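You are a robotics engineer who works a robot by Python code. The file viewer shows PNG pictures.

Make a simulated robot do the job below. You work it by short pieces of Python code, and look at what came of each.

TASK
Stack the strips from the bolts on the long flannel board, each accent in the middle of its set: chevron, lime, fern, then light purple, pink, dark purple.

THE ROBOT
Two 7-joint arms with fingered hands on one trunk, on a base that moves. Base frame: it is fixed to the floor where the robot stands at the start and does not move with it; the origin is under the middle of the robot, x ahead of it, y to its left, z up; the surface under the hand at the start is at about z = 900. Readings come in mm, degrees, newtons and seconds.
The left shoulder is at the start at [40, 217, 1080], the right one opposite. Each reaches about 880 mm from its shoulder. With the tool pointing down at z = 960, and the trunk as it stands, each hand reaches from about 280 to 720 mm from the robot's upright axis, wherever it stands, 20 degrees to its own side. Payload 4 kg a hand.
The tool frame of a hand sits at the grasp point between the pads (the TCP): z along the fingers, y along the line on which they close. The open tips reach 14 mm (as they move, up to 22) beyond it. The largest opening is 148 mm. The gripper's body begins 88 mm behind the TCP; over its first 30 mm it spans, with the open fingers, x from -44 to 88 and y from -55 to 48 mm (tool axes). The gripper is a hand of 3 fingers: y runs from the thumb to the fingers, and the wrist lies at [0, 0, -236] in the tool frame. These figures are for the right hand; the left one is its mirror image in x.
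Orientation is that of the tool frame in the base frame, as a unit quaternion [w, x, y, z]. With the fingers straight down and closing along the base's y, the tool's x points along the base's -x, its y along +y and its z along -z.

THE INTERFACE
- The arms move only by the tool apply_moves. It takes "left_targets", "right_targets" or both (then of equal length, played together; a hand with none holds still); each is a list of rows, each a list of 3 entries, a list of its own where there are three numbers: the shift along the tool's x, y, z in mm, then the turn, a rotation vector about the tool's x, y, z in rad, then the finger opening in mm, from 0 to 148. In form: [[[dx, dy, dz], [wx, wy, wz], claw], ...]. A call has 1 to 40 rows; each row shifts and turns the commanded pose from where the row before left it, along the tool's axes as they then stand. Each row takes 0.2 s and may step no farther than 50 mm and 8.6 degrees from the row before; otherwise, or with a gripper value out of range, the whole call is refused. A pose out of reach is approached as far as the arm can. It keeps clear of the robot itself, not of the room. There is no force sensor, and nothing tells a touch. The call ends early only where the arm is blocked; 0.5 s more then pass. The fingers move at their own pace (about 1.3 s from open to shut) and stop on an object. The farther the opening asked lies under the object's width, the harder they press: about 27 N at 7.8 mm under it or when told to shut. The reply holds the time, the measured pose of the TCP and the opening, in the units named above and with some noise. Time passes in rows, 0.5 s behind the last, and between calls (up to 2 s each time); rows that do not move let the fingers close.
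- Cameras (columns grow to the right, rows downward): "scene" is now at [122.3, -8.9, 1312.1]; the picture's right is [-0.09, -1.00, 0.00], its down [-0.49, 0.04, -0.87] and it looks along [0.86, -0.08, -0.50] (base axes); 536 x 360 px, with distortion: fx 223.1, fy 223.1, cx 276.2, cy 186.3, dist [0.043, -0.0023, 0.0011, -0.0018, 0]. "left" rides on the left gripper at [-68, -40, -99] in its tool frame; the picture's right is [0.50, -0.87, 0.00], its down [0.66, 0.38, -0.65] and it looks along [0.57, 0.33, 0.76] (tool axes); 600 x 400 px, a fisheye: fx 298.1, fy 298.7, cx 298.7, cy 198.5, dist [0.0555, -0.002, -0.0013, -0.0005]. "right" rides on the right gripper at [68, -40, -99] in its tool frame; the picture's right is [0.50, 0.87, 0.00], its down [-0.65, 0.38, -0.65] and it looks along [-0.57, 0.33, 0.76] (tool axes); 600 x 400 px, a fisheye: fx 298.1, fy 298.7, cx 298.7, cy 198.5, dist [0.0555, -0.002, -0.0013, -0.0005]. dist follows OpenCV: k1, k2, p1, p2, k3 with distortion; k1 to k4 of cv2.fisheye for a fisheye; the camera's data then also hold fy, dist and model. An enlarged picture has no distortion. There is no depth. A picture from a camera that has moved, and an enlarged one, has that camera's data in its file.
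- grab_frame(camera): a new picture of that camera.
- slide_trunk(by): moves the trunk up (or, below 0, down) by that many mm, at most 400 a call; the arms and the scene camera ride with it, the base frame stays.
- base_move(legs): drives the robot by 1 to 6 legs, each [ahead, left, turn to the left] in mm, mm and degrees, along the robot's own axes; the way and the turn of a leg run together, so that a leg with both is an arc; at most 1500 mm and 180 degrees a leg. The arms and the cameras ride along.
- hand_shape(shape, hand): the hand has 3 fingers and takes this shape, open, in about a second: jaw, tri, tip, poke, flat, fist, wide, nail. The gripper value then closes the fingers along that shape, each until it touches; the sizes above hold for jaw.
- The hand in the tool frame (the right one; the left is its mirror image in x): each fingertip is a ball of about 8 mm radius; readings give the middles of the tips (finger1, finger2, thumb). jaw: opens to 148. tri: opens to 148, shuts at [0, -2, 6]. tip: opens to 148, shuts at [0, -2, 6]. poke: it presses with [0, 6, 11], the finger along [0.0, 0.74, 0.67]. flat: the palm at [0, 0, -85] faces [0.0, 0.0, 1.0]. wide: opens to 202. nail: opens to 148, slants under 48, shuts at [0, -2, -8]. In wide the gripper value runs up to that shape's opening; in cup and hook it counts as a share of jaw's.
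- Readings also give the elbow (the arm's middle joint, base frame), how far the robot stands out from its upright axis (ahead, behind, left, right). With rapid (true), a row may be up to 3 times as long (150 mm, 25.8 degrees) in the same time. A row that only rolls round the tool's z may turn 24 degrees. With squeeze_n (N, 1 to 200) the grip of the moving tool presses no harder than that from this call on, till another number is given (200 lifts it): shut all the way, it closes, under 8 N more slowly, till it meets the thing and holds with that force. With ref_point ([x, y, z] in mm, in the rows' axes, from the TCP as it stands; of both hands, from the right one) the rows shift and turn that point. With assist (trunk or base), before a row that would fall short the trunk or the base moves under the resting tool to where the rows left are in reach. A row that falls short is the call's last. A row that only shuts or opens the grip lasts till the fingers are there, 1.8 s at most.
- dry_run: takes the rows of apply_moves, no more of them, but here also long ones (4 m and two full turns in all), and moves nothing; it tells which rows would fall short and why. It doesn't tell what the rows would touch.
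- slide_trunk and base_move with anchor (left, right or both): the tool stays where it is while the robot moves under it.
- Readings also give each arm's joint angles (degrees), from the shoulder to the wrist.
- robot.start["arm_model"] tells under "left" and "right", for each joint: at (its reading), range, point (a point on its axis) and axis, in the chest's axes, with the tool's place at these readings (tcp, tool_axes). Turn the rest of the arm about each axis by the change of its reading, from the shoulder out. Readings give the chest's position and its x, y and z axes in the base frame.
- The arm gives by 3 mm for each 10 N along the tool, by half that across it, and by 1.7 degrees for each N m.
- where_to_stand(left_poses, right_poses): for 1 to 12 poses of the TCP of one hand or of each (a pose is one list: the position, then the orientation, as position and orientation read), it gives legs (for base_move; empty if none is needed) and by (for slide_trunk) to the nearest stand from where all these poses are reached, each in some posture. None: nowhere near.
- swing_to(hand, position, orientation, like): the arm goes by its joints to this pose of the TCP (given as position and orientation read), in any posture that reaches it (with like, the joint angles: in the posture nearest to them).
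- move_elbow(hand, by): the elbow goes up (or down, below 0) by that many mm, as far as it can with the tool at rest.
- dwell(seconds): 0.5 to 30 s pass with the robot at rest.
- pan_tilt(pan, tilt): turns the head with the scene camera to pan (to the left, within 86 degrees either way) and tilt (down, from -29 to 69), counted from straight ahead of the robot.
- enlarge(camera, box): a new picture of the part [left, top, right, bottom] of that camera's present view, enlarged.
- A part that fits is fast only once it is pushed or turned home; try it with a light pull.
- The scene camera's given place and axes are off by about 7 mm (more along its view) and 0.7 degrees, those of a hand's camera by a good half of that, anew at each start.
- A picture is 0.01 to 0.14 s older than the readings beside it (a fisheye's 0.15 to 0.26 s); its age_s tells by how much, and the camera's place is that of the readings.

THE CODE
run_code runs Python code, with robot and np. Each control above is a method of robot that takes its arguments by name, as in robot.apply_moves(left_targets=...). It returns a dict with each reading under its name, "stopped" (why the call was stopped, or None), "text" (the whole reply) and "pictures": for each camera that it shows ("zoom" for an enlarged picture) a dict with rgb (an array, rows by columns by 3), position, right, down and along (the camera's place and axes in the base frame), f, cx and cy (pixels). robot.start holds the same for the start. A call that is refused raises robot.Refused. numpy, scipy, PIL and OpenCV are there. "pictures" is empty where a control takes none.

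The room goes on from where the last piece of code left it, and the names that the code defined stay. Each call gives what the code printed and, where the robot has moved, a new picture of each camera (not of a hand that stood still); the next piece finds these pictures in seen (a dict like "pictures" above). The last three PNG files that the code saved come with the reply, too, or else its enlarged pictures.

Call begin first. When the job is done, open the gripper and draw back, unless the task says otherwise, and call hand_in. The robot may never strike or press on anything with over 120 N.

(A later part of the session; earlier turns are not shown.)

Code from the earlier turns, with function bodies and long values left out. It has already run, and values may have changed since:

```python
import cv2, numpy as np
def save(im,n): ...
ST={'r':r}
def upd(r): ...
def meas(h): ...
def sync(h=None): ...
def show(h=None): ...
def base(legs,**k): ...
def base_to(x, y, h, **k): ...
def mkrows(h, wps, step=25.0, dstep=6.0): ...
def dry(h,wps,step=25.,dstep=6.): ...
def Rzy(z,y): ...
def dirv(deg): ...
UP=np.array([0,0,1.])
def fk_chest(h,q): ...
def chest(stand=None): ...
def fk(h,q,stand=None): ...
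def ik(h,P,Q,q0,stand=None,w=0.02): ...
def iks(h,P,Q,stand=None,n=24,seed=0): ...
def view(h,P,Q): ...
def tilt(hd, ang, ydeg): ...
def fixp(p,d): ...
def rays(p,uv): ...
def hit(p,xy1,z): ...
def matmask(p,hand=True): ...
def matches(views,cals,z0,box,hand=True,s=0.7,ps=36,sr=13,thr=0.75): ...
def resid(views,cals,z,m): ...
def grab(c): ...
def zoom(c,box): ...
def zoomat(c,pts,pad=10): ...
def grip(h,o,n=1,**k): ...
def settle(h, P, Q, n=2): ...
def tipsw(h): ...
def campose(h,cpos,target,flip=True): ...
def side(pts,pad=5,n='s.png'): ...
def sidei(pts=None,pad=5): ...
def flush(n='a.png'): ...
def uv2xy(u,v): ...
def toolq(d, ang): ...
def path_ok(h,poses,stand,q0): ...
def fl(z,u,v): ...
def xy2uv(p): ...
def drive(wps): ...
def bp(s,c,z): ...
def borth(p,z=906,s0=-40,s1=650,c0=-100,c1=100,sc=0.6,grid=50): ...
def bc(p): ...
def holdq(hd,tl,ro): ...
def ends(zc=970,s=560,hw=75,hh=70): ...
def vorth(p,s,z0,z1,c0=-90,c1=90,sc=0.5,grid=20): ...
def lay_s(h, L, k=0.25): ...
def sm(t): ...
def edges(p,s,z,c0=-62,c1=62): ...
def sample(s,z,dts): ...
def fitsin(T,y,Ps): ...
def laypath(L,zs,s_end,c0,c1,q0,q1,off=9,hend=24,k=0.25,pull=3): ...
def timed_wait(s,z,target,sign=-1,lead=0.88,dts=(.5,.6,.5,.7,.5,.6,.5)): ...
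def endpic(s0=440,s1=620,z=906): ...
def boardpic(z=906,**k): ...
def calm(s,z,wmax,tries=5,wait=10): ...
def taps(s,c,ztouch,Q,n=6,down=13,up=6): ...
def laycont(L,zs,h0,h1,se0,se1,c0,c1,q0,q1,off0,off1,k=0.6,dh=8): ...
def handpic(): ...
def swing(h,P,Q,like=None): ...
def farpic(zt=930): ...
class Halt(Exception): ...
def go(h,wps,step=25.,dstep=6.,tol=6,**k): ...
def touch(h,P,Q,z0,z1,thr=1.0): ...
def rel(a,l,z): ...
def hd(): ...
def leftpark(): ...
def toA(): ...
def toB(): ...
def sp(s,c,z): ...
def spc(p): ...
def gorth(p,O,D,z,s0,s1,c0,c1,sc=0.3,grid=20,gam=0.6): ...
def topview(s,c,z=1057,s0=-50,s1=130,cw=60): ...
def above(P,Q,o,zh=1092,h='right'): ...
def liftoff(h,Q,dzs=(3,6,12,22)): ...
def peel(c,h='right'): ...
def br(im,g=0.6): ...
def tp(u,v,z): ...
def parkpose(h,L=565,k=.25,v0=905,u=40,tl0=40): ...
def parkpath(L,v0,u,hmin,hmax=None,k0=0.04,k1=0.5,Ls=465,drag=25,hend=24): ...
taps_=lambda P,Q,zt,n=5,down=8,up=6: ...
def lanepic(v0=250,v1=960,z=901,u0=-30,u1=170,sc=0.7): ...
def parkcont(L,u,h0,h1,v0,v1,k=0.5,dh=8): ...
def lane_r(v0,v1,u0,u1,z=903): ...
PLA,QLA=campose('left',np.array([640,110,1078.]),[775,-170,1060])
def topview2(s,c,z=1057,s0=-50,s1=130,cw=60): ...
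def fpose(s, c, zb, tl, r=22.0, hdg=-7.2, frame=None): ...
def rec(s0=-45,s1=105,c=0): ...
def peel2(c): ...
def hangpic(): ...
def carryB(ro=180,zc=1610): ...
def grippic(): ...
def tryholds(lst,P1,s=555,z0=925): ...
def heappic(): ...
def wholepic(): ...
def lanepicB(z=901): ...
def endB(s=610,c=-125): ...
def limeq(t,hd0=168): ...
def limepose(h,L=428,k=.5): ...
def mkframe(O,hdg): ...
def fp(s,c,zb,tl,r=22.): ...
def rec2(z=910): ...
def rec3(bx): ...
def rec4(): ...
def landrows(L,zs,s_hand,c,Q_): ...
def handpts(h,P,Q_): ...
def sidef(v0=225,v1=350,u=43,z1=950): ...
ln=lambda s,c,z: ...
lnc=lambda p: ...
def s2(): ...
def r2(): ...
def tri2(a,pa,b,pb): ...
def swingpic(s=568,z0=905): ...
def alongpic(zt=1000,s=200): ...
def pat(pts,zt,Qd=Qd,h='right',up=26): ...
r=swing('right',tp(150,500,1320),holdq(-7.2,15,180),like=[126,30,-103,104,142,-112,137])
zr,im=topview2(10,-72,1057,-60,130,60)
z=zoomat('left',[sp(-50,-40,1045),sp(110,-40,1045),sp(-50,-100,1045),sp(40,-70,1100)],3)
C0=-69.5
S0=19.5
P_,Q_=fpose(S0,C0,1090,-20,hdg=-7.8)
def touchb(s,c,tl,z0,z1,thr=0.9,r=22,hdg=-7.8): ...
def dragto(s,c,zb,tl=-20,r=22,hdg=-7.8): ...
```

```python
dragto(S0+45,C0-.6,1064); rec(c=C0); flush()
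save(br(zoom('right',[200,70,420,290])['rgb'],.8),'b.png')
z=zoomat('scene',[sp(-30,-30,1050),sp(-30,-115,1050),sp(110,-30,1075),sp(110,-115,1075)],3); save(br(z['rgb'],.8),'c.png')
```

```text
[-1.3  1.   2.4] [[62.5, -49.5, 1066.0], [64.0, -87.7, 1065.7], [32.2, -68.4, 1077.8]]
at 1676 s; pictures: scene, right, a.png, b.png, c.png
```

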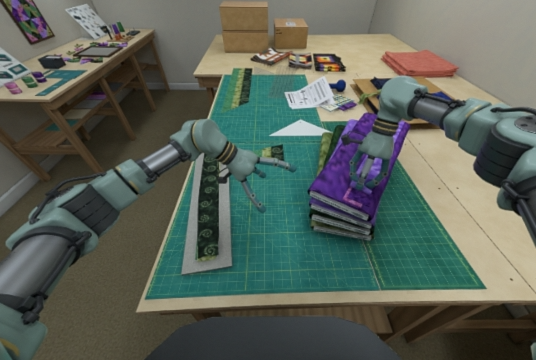

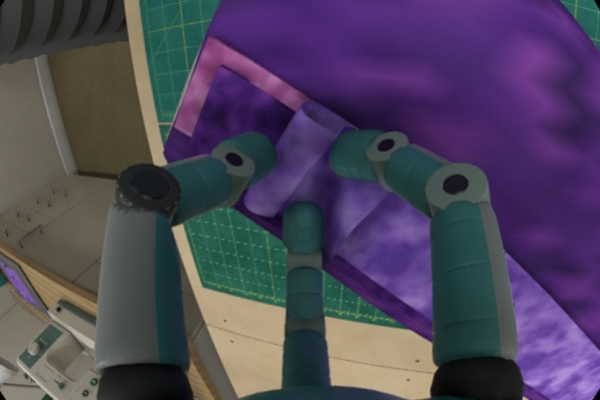

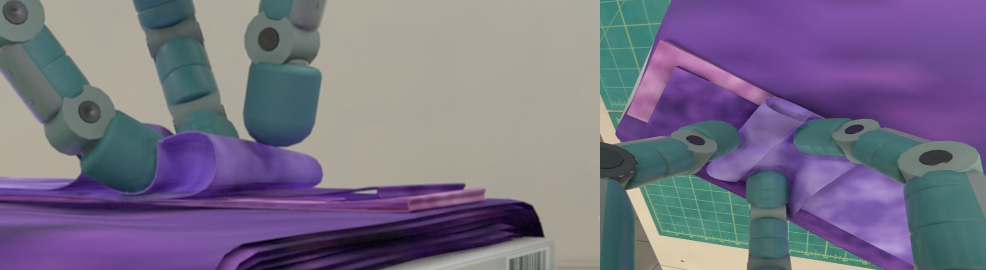

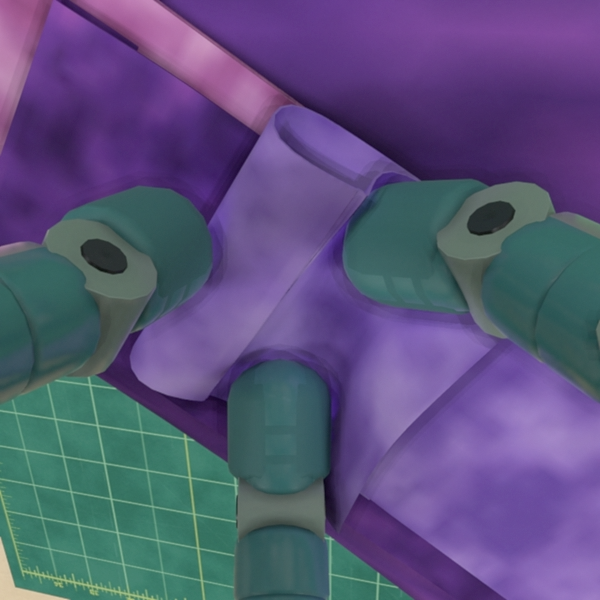

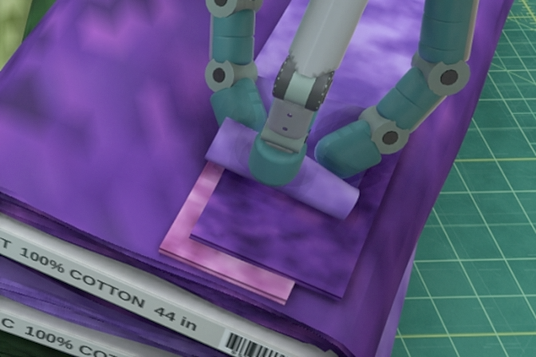

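```python
def yf(o): return 4.2+0.235*o if o<60 else 4.2+0.25*o
def yt(o): return -(8.5+0.485*o)
def fp2(s,c,zb,tl,o,hdg=-7.8): return fpose(s,c,zb,tl,r=2*yf(o),hdg=hdg)
def tips(): return [np.round(spc(t),1).tolist() for t in tipsw('right')]
P_,Q_=fp2(64.5,C0-.6,1065,-20,40); go('right',[(P_,Q_,40,3)],squeeze_n=6); print(tips())
W=[(*fp2(64.5,C0-.6,1065,t,40),40,1) for t in (-16,-12,-8,-5,-3)]
go('right',W); print(tips()); rec(c=C0)
# drag back with the thumb at rest
W=[(*fp2(64.5-(40-o)*0.72-0.2*(40-o),C0-.6,1064.7,-3,o),o,2) for o in (36,32,28)]
go('right',W); print(tips()); rec(c=C0); flush()
```

```text
[[66.1, -44.3, 1065.3], [67.3, -96.0, 1064.7], [26.2, -68.8, 1079.8]]
[[65.6, -43.9, 1064.2], [64.4, -91.3, 1064.4], [23.2, -68.4, 1066.5]]
[[52.7, -50.3, 1065.8], [50.9, -87.8, 1067.7], [19.6, -69.5, 1067.1]]
at 1681 s; pictures: scene, right, a.png
```

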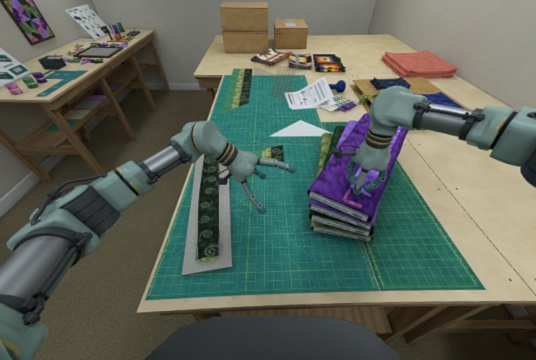

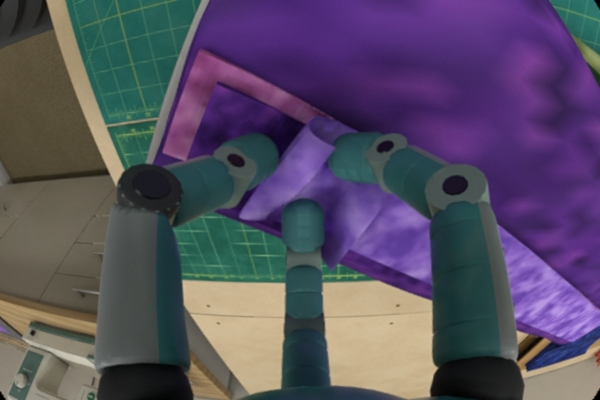

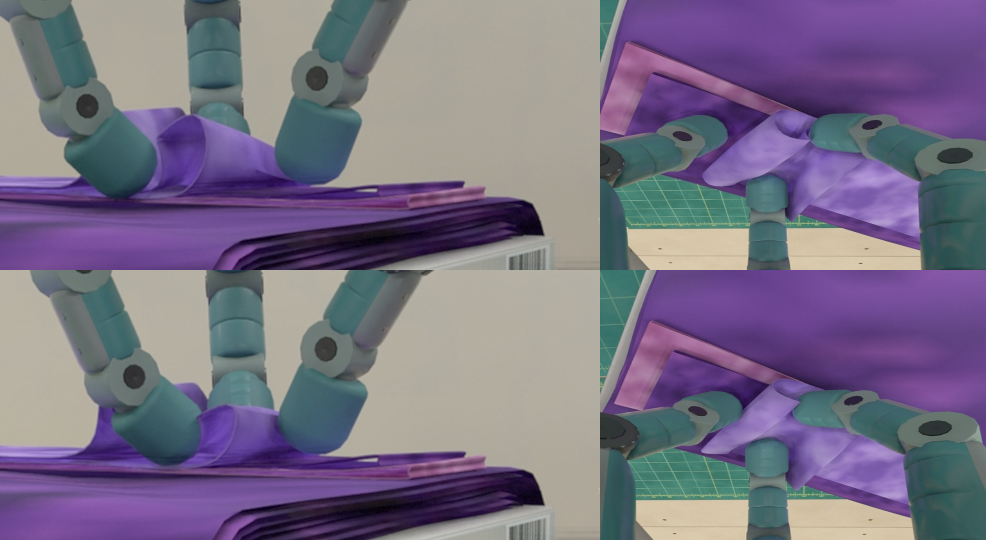

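```python
def tpose(s,c,zb,tl,o,hdg=-7.8):
    Q_=holdq(hdg,tl,180); return sp(s,c,zb)-Q_.apply([0,yt(o),6]),Q_
W=[(*tpose(20,C0-.6,1067,t,28),28,1) for t in (2,8,14,20,26,32)]
go('right',W); print(tips()); rec(c=C0)
W=[(*tpose(20,C0-.6,1067,30,o),o,2) for o in (38,48)]
go('right',W); print(tips()); rec(c=C0); flush()
save(br(zoom('right',[200,70,420,290])['rgb'],.8),'b.png')
z=zoomat('scene',[sp(-30,-30,1050),sp(-30,-115,1050),sp(110,-30,1075),sp(110,-115,1075)],3); save(br(z['rgb'],.8),'c.png')
```

```text
[[47.8, -49.7, 1086.6], [45.1, -87.1, 1087.2], [19.9, -68.8, 1068.7]]
[[59.9, -42.0, 1092.0], [58.7, -97.5, 1091.6], [16.7, -69.9, 1068.1]]
at 1684 s; pictures: scene, right, a.png, b.png, c.png
```

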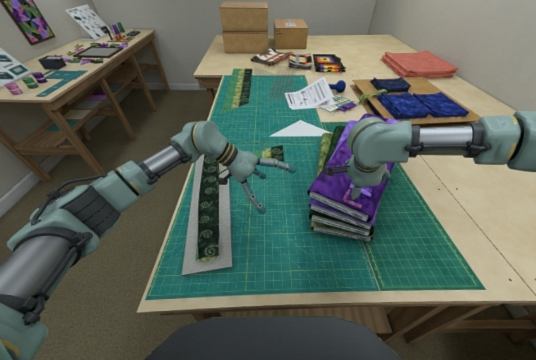

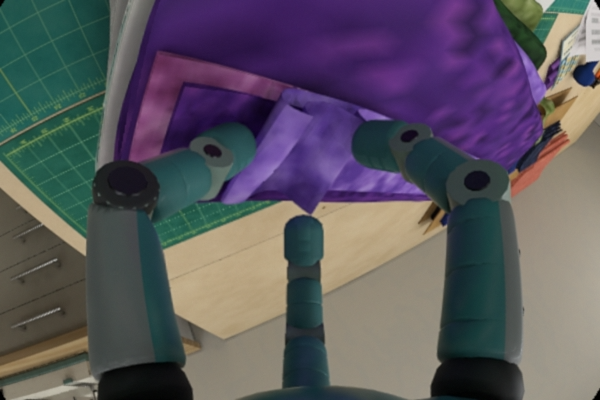

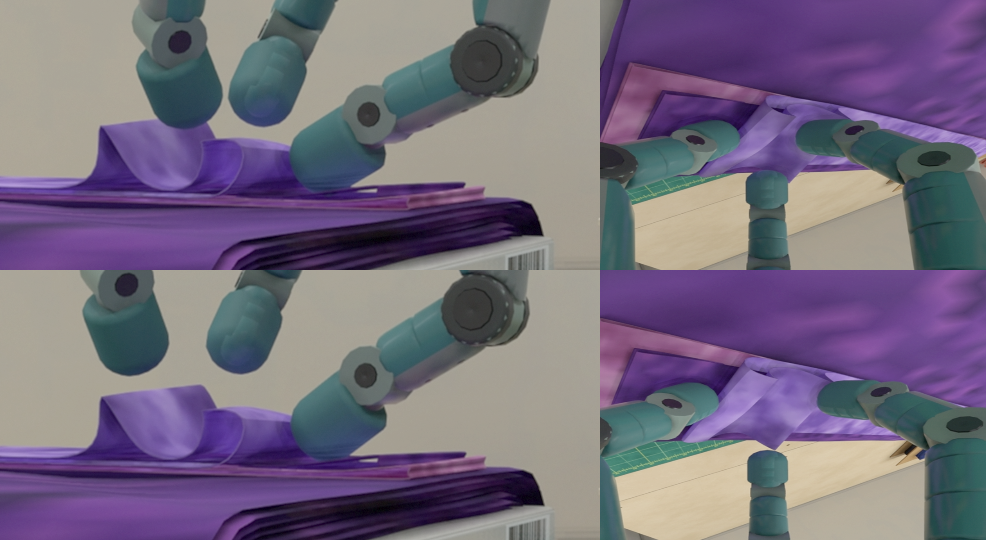

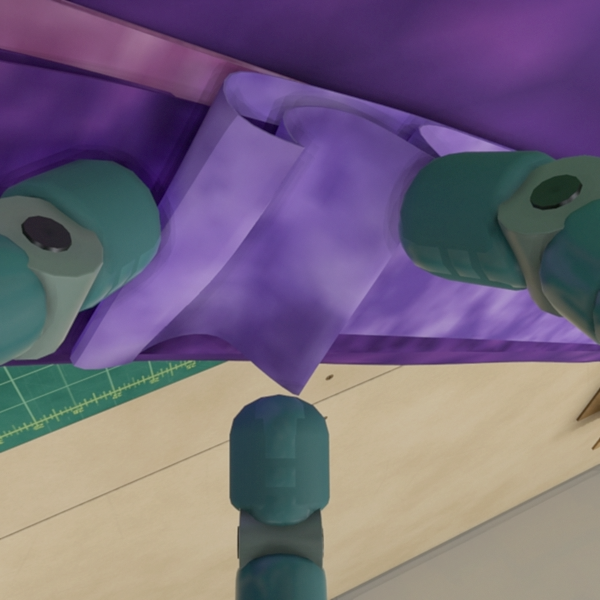

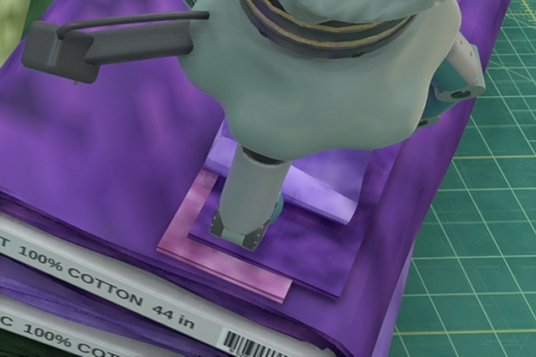

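```python
W=[(*tpose(19,C0-.6,1067,t,43),43,1) for t in (24,18,12,6,2,-1,-3)]
go('right',W); print(tips()); rec(c=C0)
W=[(*tpose(19,C0-.6,1066.5,-3,o),o,2) for o in (39,35,31)]
go('right',W); print(tips()); rec(c=C0)
W=[(*tpose(19,C0-.6,1066.3,-3,o),o,2) for o in (27,23)]
go('right',W); print(tips()); rec(c=C0); flush()
save(br(zoom('right',[200,70,420,290])['rgb'],.8),'b.png')
```

```text
[[62.8, -43.2, 1065.0], [62.9, -94.2, 1064.6], [18.1, -69.0, 1066.4]]
[[50.9, -55.5, 1066.7], [51.3, -84.8, 1066.5], [22.5, -70.2, 1066.3]]
[[43.3, -59.7, 1069.7], [42.4, -79.1, 1069.9], [22.4, -69.6, 1068.9]]
at 1689 s; pictures: scene, right, a.png, b.png
```

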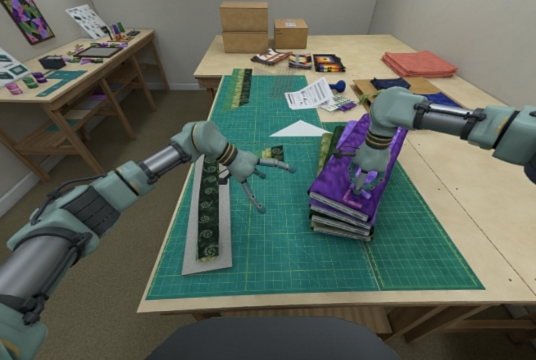

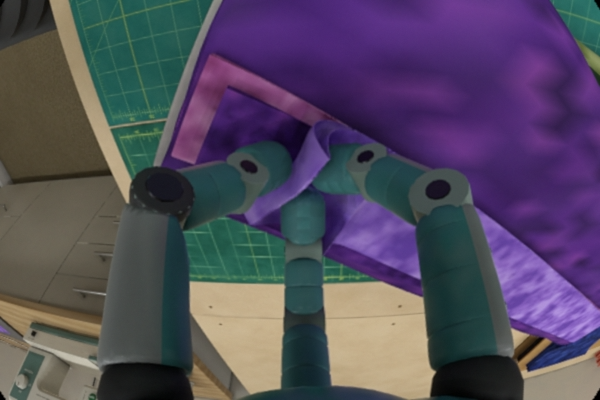

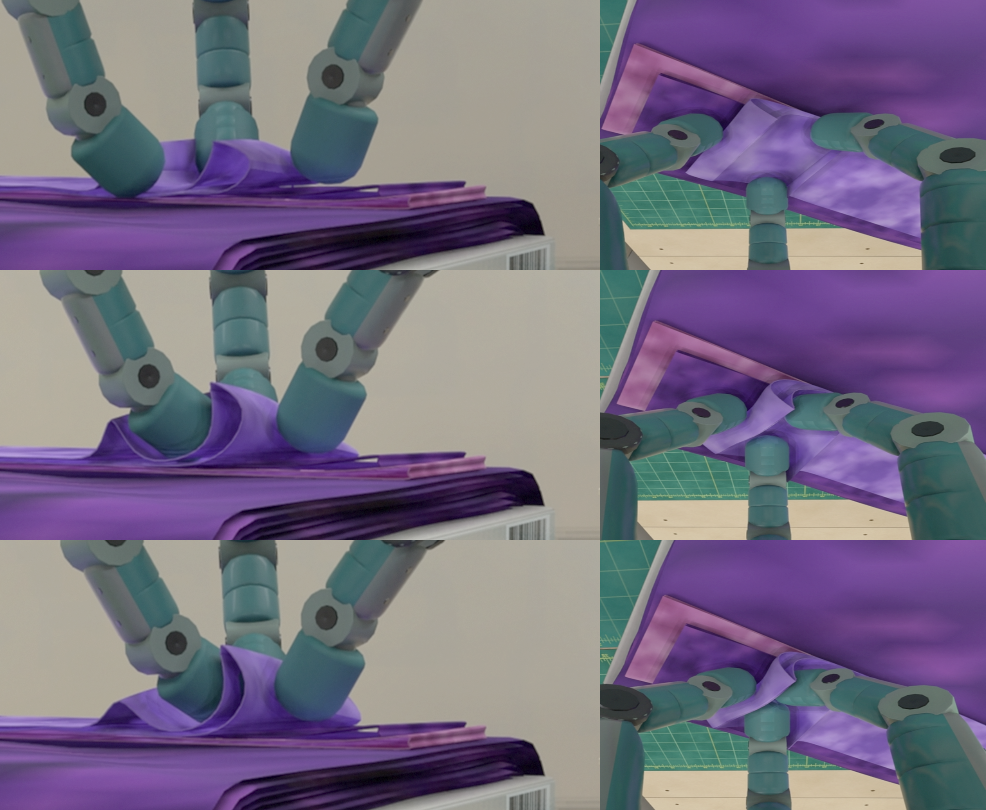

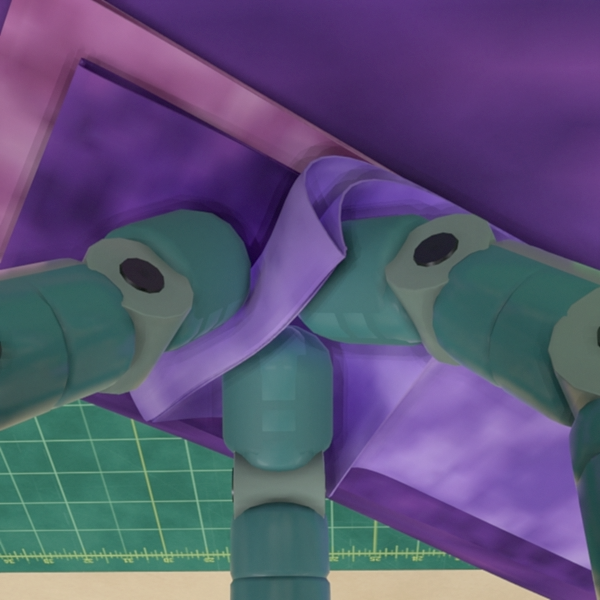

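```python
P_,Q_=tpose(19,C0-.6,1064.8,-3,20); go('right',[(P_,Q_,23,2)]); print(tips())
r=grip('right',0,10,squeeze_n=6); print(tips(), r['right_opening']); rec(c=C0)
liftoff('right',Q_); rec(c=C0); flush()
save(br(zoom('right',[200,70,420,290])['rgb'],.8),'b.png')
```

```text
[[43.1, -57.2, 1066.5], [42.6, -83.0, 1066.0], [18.4, -69.8, 1067.0]]
[[38.4, -63.1, 1068.8], [38.2, -77.0, 1067.3], [23.7, -69.7, 1069.1]] 14.8
[ 782.8 -245.8 1092.2] 11.1 [[5.7, 3.4, 3.0], [-6.7, 3.9, 3.7], [-0.3, -11.2, 4.3]]
at 1695 s; pictures: scene, right, a.png, b.png
```

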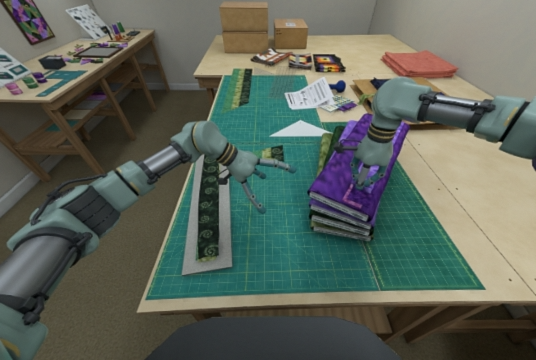

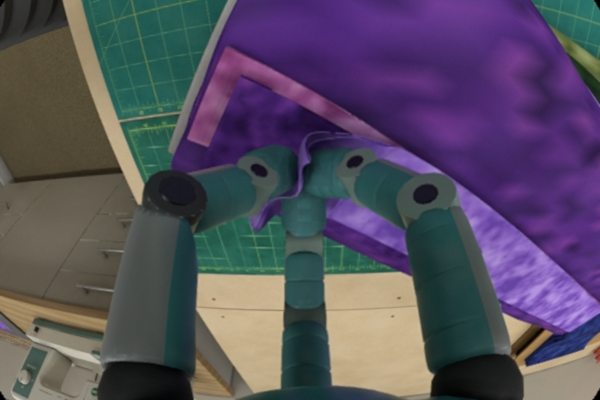

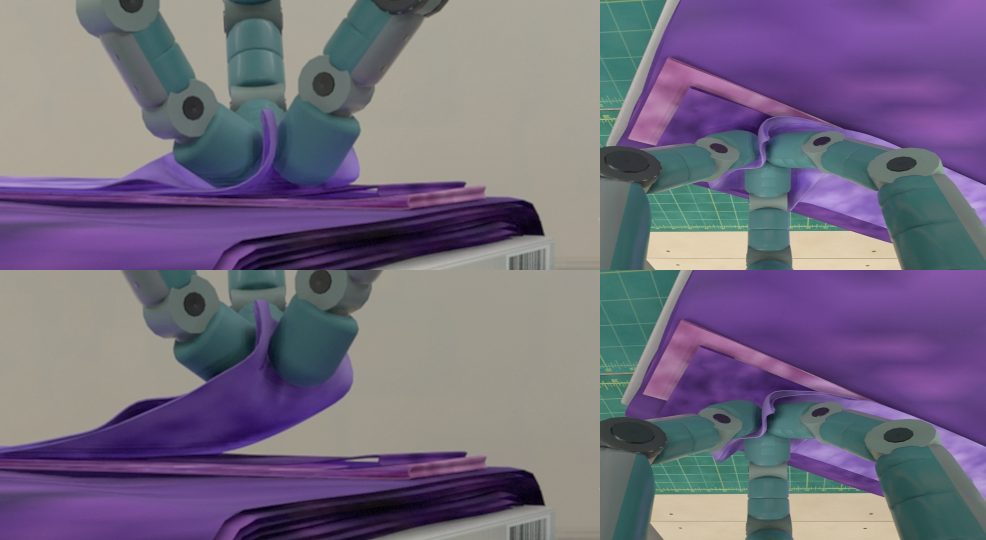

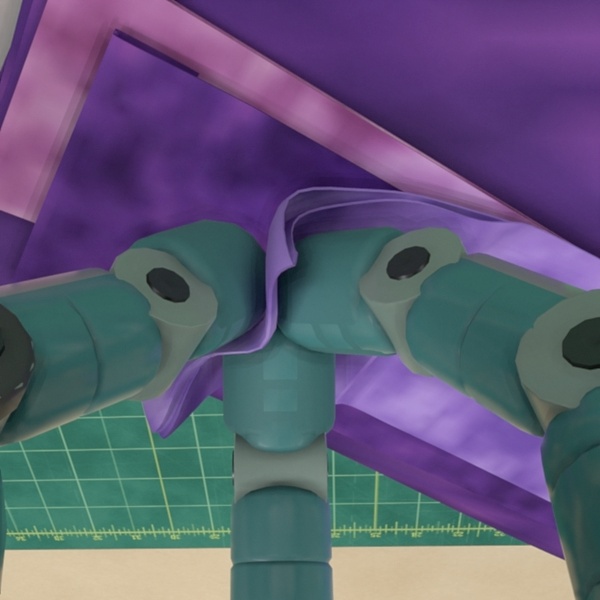

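```python
go('right',[(sp(45,C0,1160),holdq(-7.2,0,180)),(sp(62,C0,1250),holdq(-7.2,0,180))],step=8,dstep=3)
z=zoomat('left',[sp(-50,-70,1040),sp(330,-70,1040),sp(40,-70,1290)],3); save(br(z['rgb'][::-1,::-1],.7),'a.png')
z=zoomat('scene',[sp(-40,-20,1050),sp(-40,-125,1050),sp(560,-20,1055),sp(560,-125,1055),sp(60,-70,1260)],3); save(br(z['rgb'],.8),'b.png'); print(ST['r']['right_fingertips'])
```

```text
[[5.7, 3.4, 3.0], [-6.7, 3.9, 3.7], [-0.3, -11.2, 4.3]]
at 1700 s; pictures: scene, right, a.png, b.png
```

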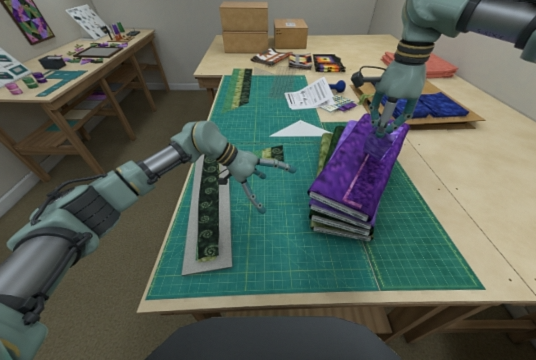

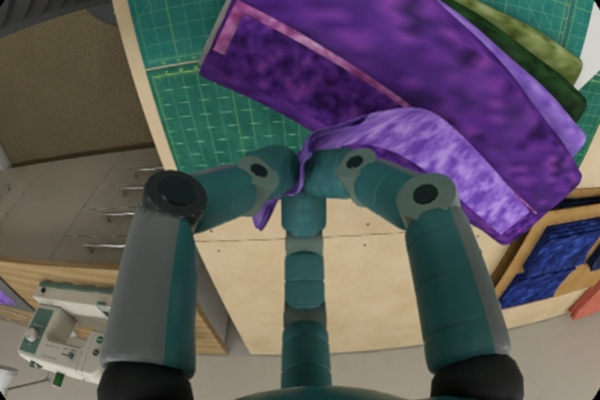

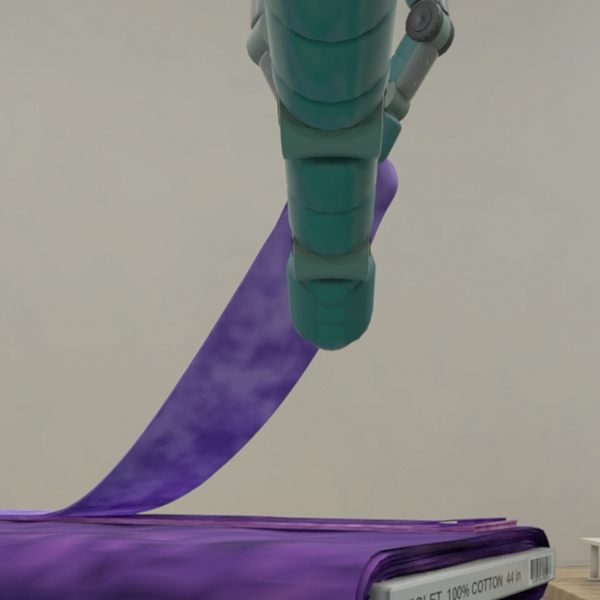

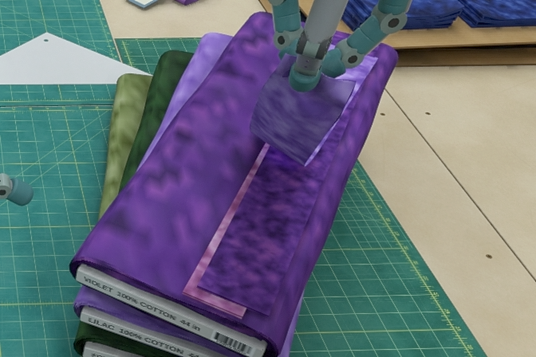

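```python
go('right',[(sp(115,C0,1410),holdq(-7.2,32,180)),(sp(170,C0,1620),holdq(-7.2,70,180))],step=10,dstep=3)
robot.dwell(seconds=1)
z=zoomat('scene',[sp(-40,-20,1050),sp(-40,-125,1050),sp(560,-20,1055),sp(560,-125,1055),sp(170,-70,1200)],3); save(br(z['rgb'],.8),'b.png'); print(ST['r']['right_fingertips'],ST['r']['right_joint angles'])
z=zoomat('left',[sp(50,-70,1040),sp(300,-70,1040),sp(170,-70,1250)],3); save(br(z['rgb'][::-1,::-1],.7),'a.png')
```

```text
[[5.7, 3.4, 3.0], [-6.7, 3.9, 3.7], [-0.3, -11.2, 4.3]] [133.5, 25.8, -97.3, 64.5, 88.7, -104.7, 92.7]
at 1710 s; pictures: scene, right, b.png, a.png
```

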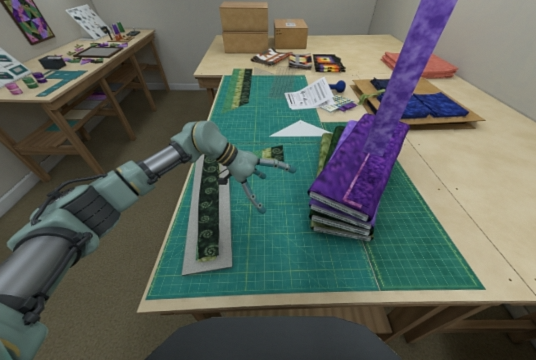

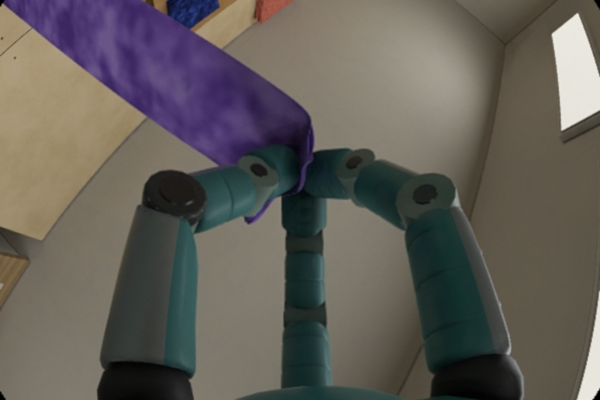

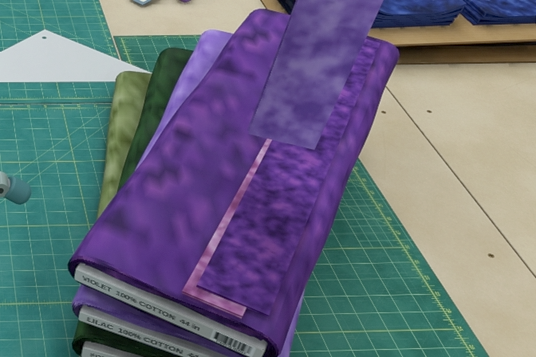

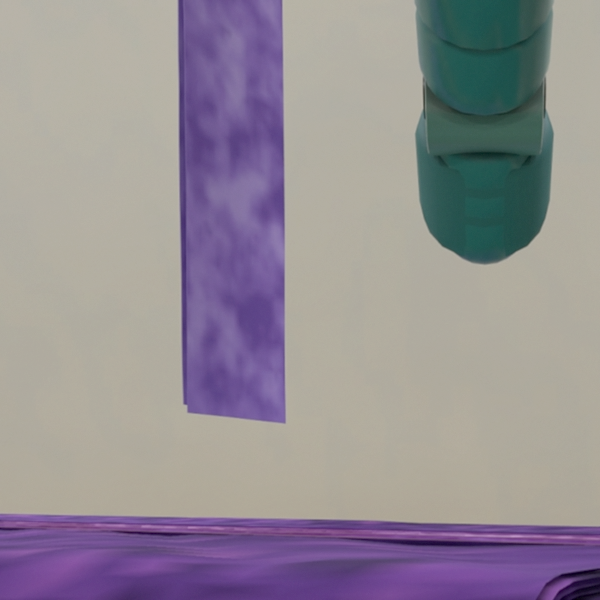

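```python
carryB(180,1610)
upd(robot.pan_tilt(pan=5,tilt=52))
print(ST['r']['right_joint angles'], bc(meas('right')[0]))
x,y,h_=ST['r']['robot x, y, heading']
Wb=[(bp(400,-60,1560),holdq(-20,60,180)),(bp(480,-20,1510),holdq(10,56,180)),(bp(548,0,1470),holdq(34,52,180))]+[w[:2] for w in laycont(523,909,468,25,571,571,0,0,(34,52,180),(34,45,180),10,3,k=.4,dh=60)]
m,qs=path_ok('right',Wb,(x,y,h_,1335),ST['r']['right_joint angles']); print(m); print(np.round(qs))
```

```text
at [ 306.1 -351.8] [444.8, 649.3, -61.2] 1738.4
[141.0, 24.9, -87.7, 92.3, 110.4, -105.2, 100.3] [ 172.2  -72.5 1609.3]
11.819808119986654
[[124.  10. -71.  86. 107. -84.  70.]
 [111.   3. -60.  81. 117. -81.  40.]
 [106. -11. -53.  60. 130. -92.  11.]
 [ 83.  17. -53.  97. 128. -90.  12.]
 [ 75.  27. -51. 103. 130. -92.   5.]
 [ 67.  34. -49. 104. 131. -94.  -3.]
 [ 59.  40. -47. 103. 132. -95. -13.]
 [ 52.  44. -44.  98. 132. -96. -24.]
 [ 45.  45. -42.  92. 131. -97. -34.]
 [ 41.  45. -41.  84. 130. -97. -44.]
 [ 37.  42. -40.  75. 127. -97. -53.]]
at 1743 s; pictures: scene, right, left
```

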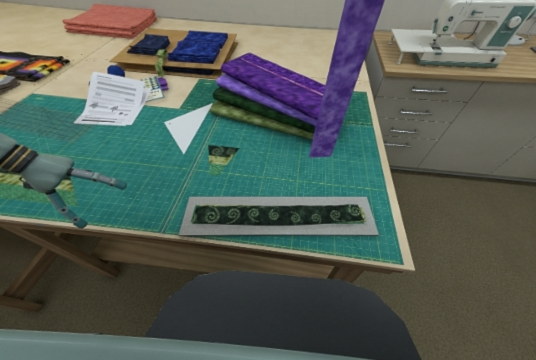

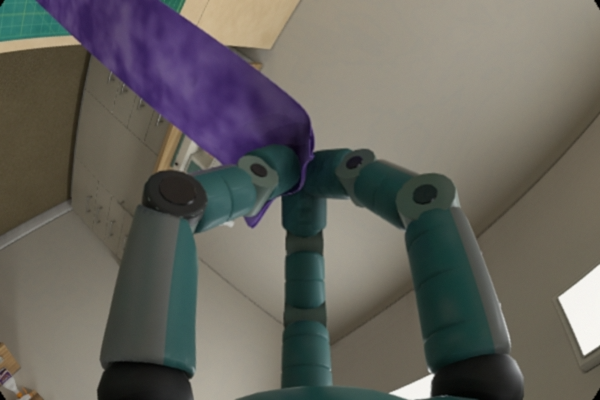

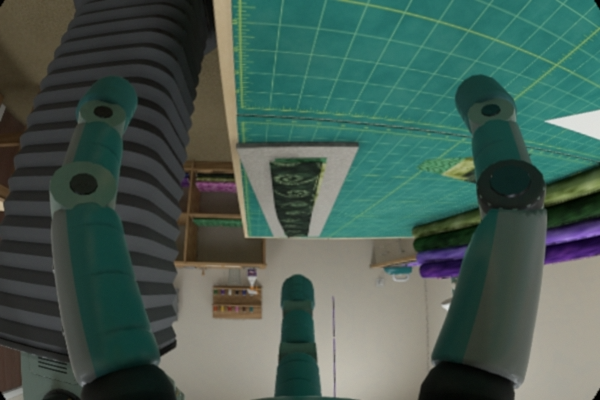

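```python
r=base_to(*uv2xy(330,-350),-61.5,anchor='left'); sync('left'); sync('right')
go('right',Wb[:2]+[(bp(552,0,1462),holdq(34,52,180))],step=7,dstep=2)
robot.dwell(seconds=3)
print(ST['r']['right_joint angles'])
save(swingpic(565,910),'a.png')
a,b,im=ends(950,560,70,50); save(br(im,.8),'b.png'); print(bc(meas('right')[0])); save(boardpic(912),'c.png')
```

```text
[106.1, -6.5, -55.9, 67.4, 132.4, -88.6, 13.0]
[ 555.3    1.  1464.2]
at 1764 s; pictures: scene, right, a.png, b.png, c.png
```

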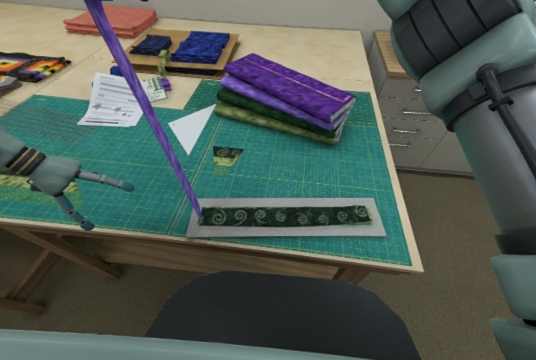

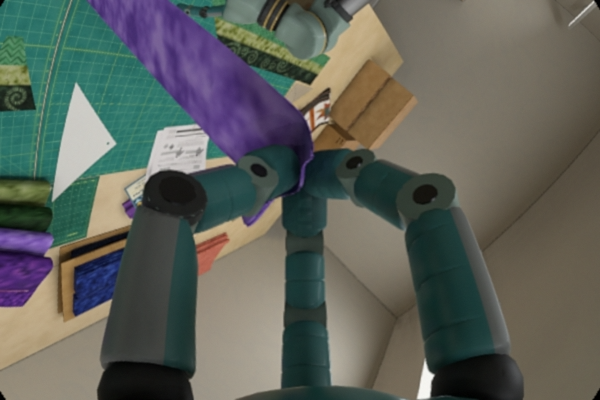

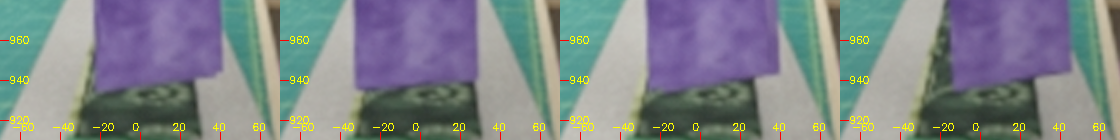

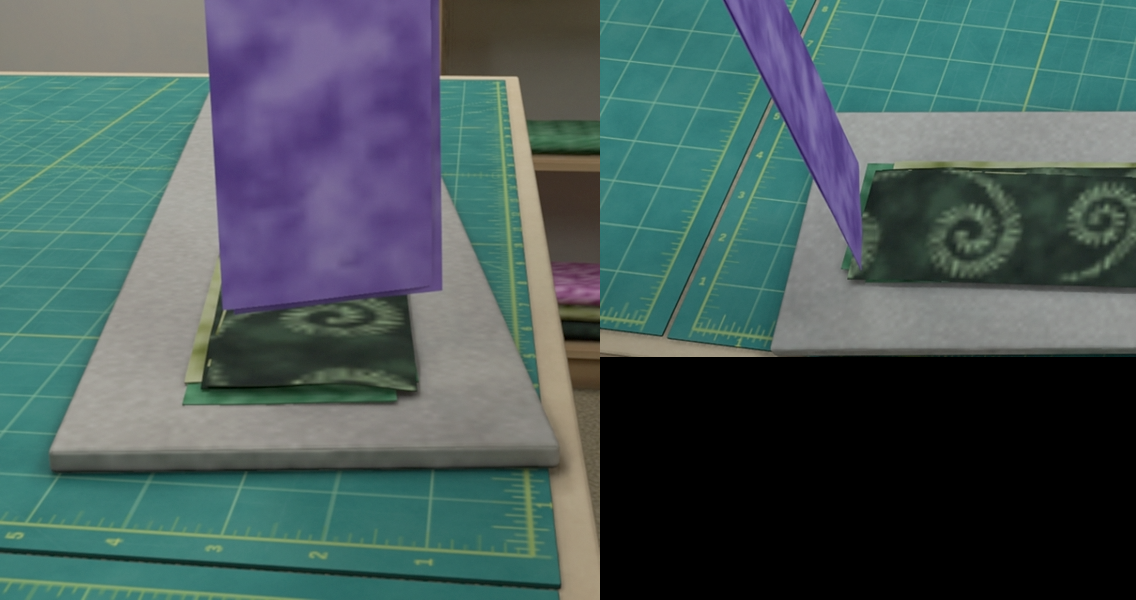

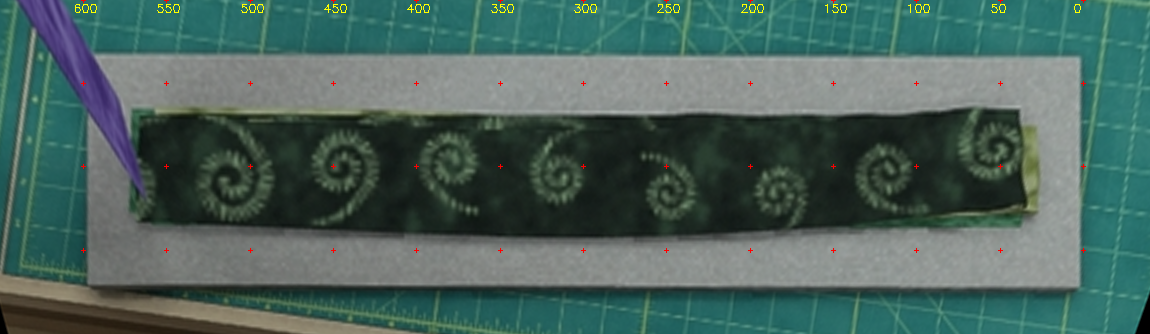

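```python
print(tri2(a,(859,165),b,(225,311)), tri2(a,(861,266),b,(441,290)))
Qh=holdq(19,50,180)
go('right',[(bp(556,-3,1450),Qh,None,16)],step=8,dstep=1)
robot.dwell(seconds=2)
save(swingpic(565,905),'a.png')
a,b,im=ends(940,565,60,45); save(br(im,.8),'b.png'); print(bc(meas('right')[0]))
```

```text
(array([566.6, -22.8, 934.9]), [3.6, 3.6]) (array([553.2,  39.2, 937.6]), [1.2, 1.2])
[ 558.5   -2.4 1451.5]
at 1772 s; pictures: scene, right, a.png, b.png
```

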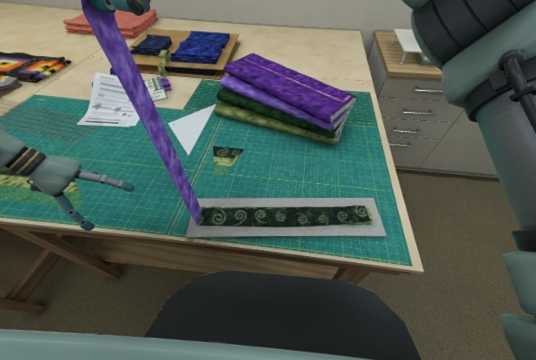

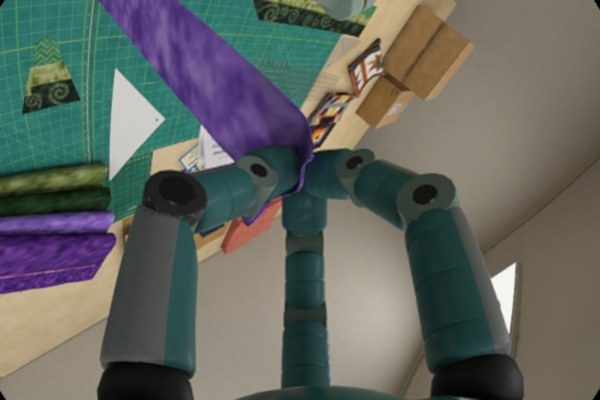

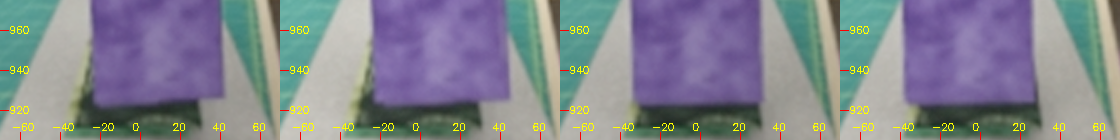

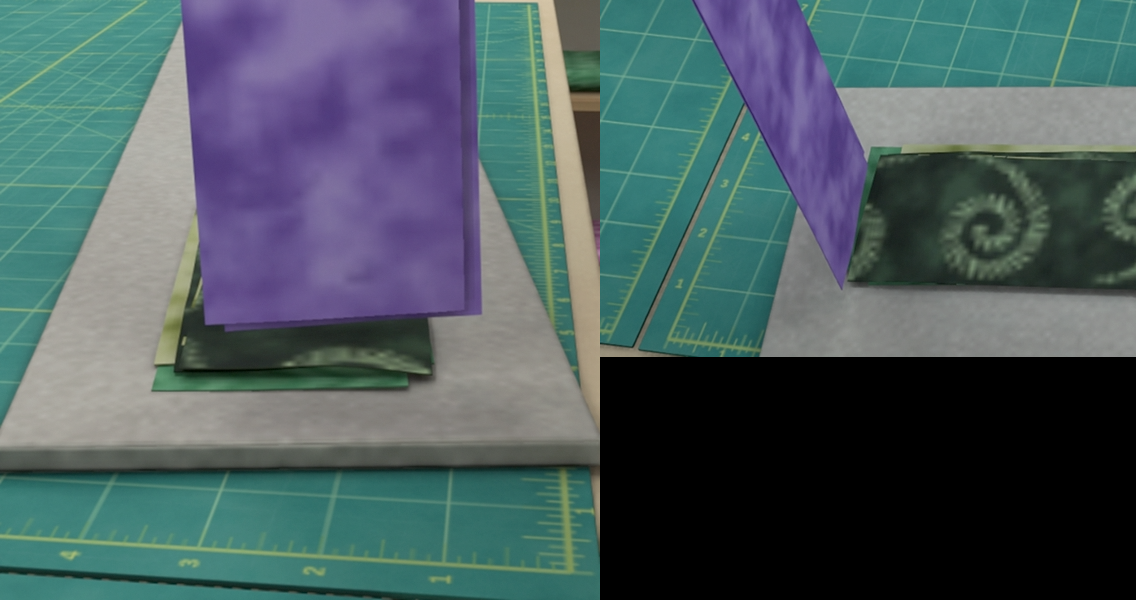

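```python
go('right',[(bp(550,-5.5,1450),Qh,None,8)])
taps(550,-5.5,1438,Qh,n=8,down=4,up=6)
robot.dwell(seconds=1)
save(swingpic(565,905),'a.png')
a,b,im=ends(940,565,60,45); save(br(im,.8),'b.png'); print(bc(meas('right')[0]))
```

```text
[ 553.6   -5.1 1455.3]
at 1787 s; pictures: scene, right, a.png, b.png
```

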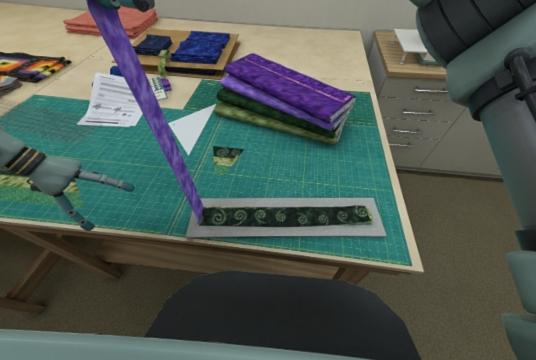

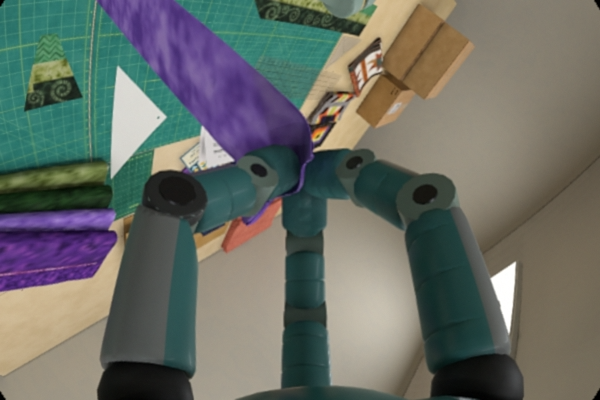

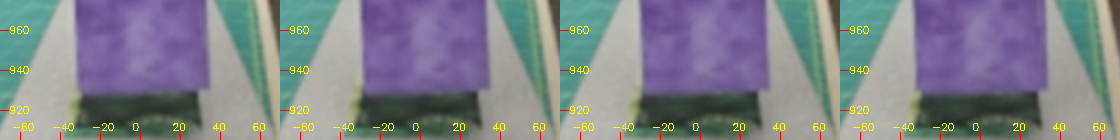

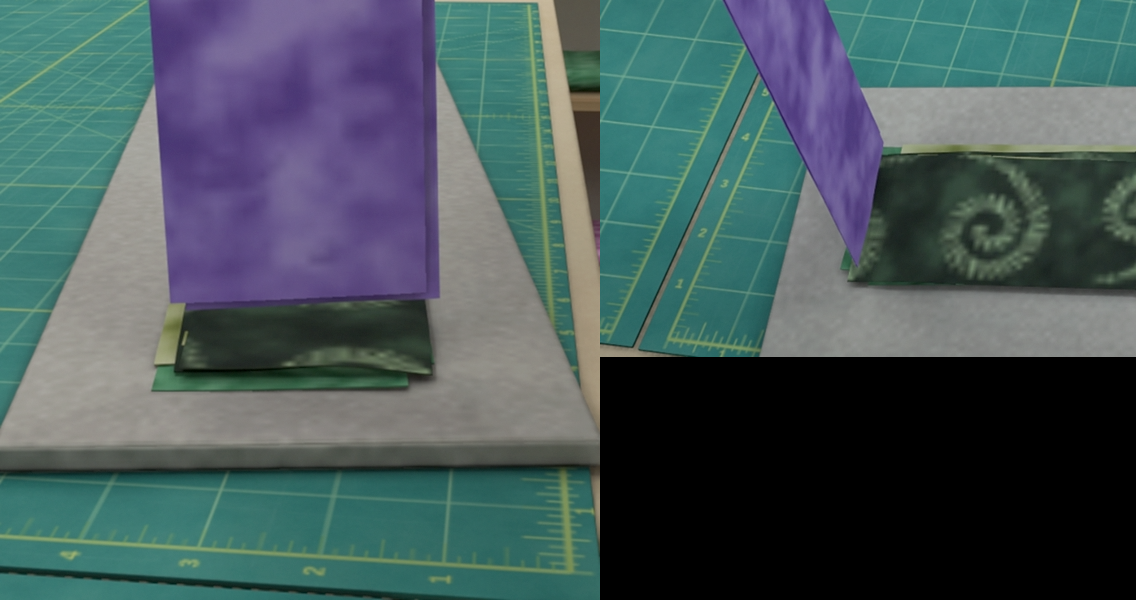

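```python
print(tri2(a,(882,143),b,(186,309)), tri2(a,(858,266),b,(439,298)))
go('right',[(bp(552,-7.5,1450),Qh,None,10)])
L=525; ZS=912
go('right',landrows(L,ZS,552,-7.5,Qh))
robot.dwell(seconds=1)
a,b,im=ends(940,545,70,45); save(br(im,.8),'b.png'); save(endpic(440,620,913),'a.png'); print(bc(meas('right')[0]))
```

```text
(array([561.1, -29.2, 926.1]), [1.7, 1.7]) (array([558.9,  33.5, 927.9]), [1.4, 1.4])
[ 441.4   -5.2 1381.3]
at 1793 s; pictures: scene, right, b.png, a.png
```

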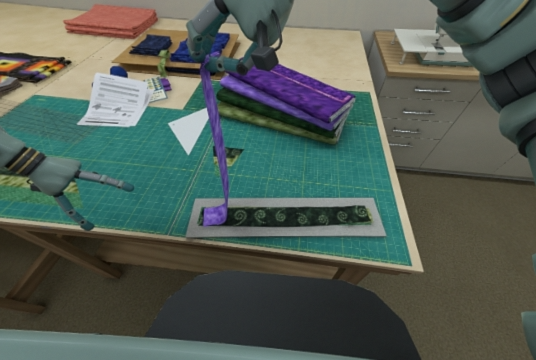

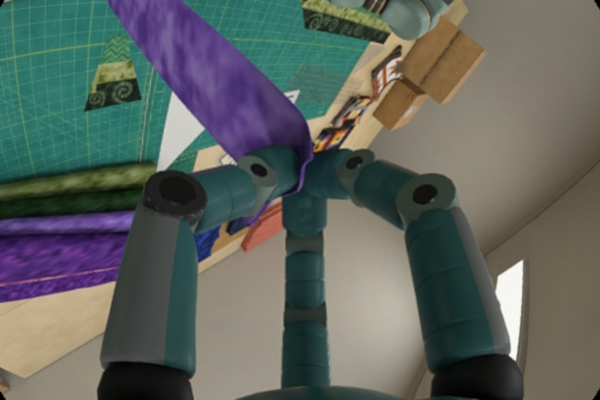

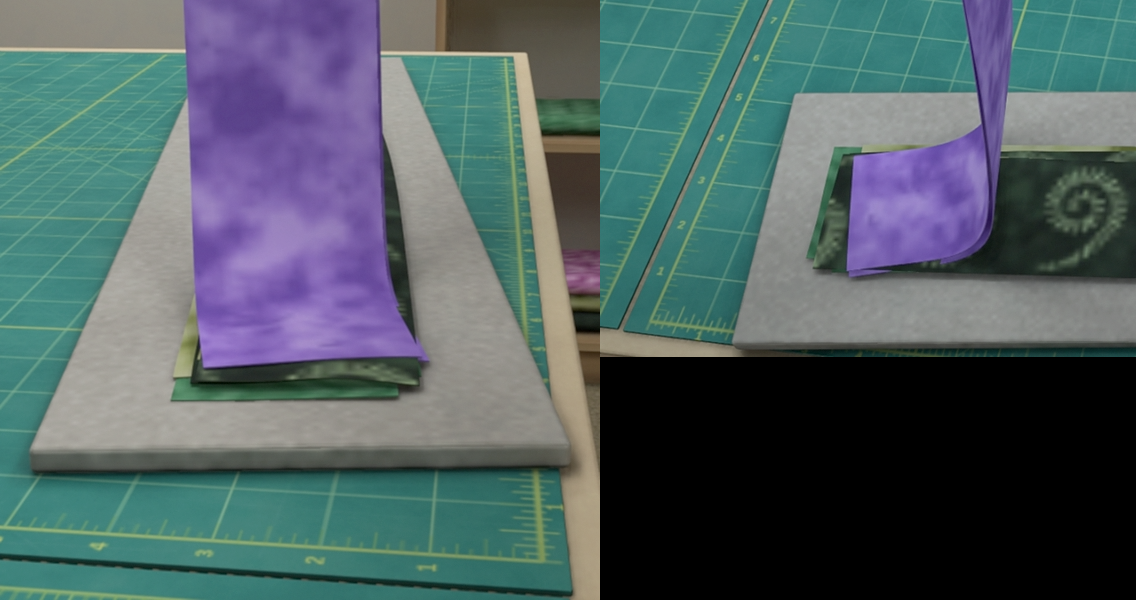

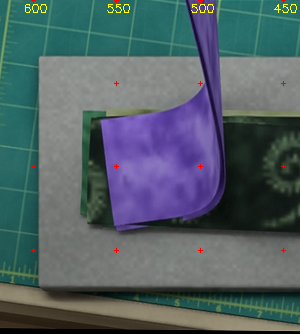

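```python
W=landrows(L,ZS,552,-7.5,Qh)[::-1]
go('right',[(w[0],w[1],None,2) for w in W[1:-3]]+[(bp(535,-7.5,1436),Qh,None,3),(bp(550,-7.5,1438),Qh,None,4),(bp(552,-7.5,1452),Qh,None,4)])
Qh=holdq(13,50,180)
go('right',[(bp(561,-8.5,1452),Qh,None,12)])
taps(561,-8.5,1437,Qh,n=4,down=3,up=6)
robot.dwell(seconds=1)
save(swingpic(570,905),'a.png')
a,b,im=ends(940,565,60,45); save(br(im,.8),'b.png'); print(bc(meas('right')[0]), ST['r']['right_joint angles'])
```

```text
[ 565.5   -6.9 1453.3] [112.0, -4.8, -65.4, 78.2, 116.7, -79.1, 39.6]
at 1810 s; pictures: scene, right, a.png, b.png
```

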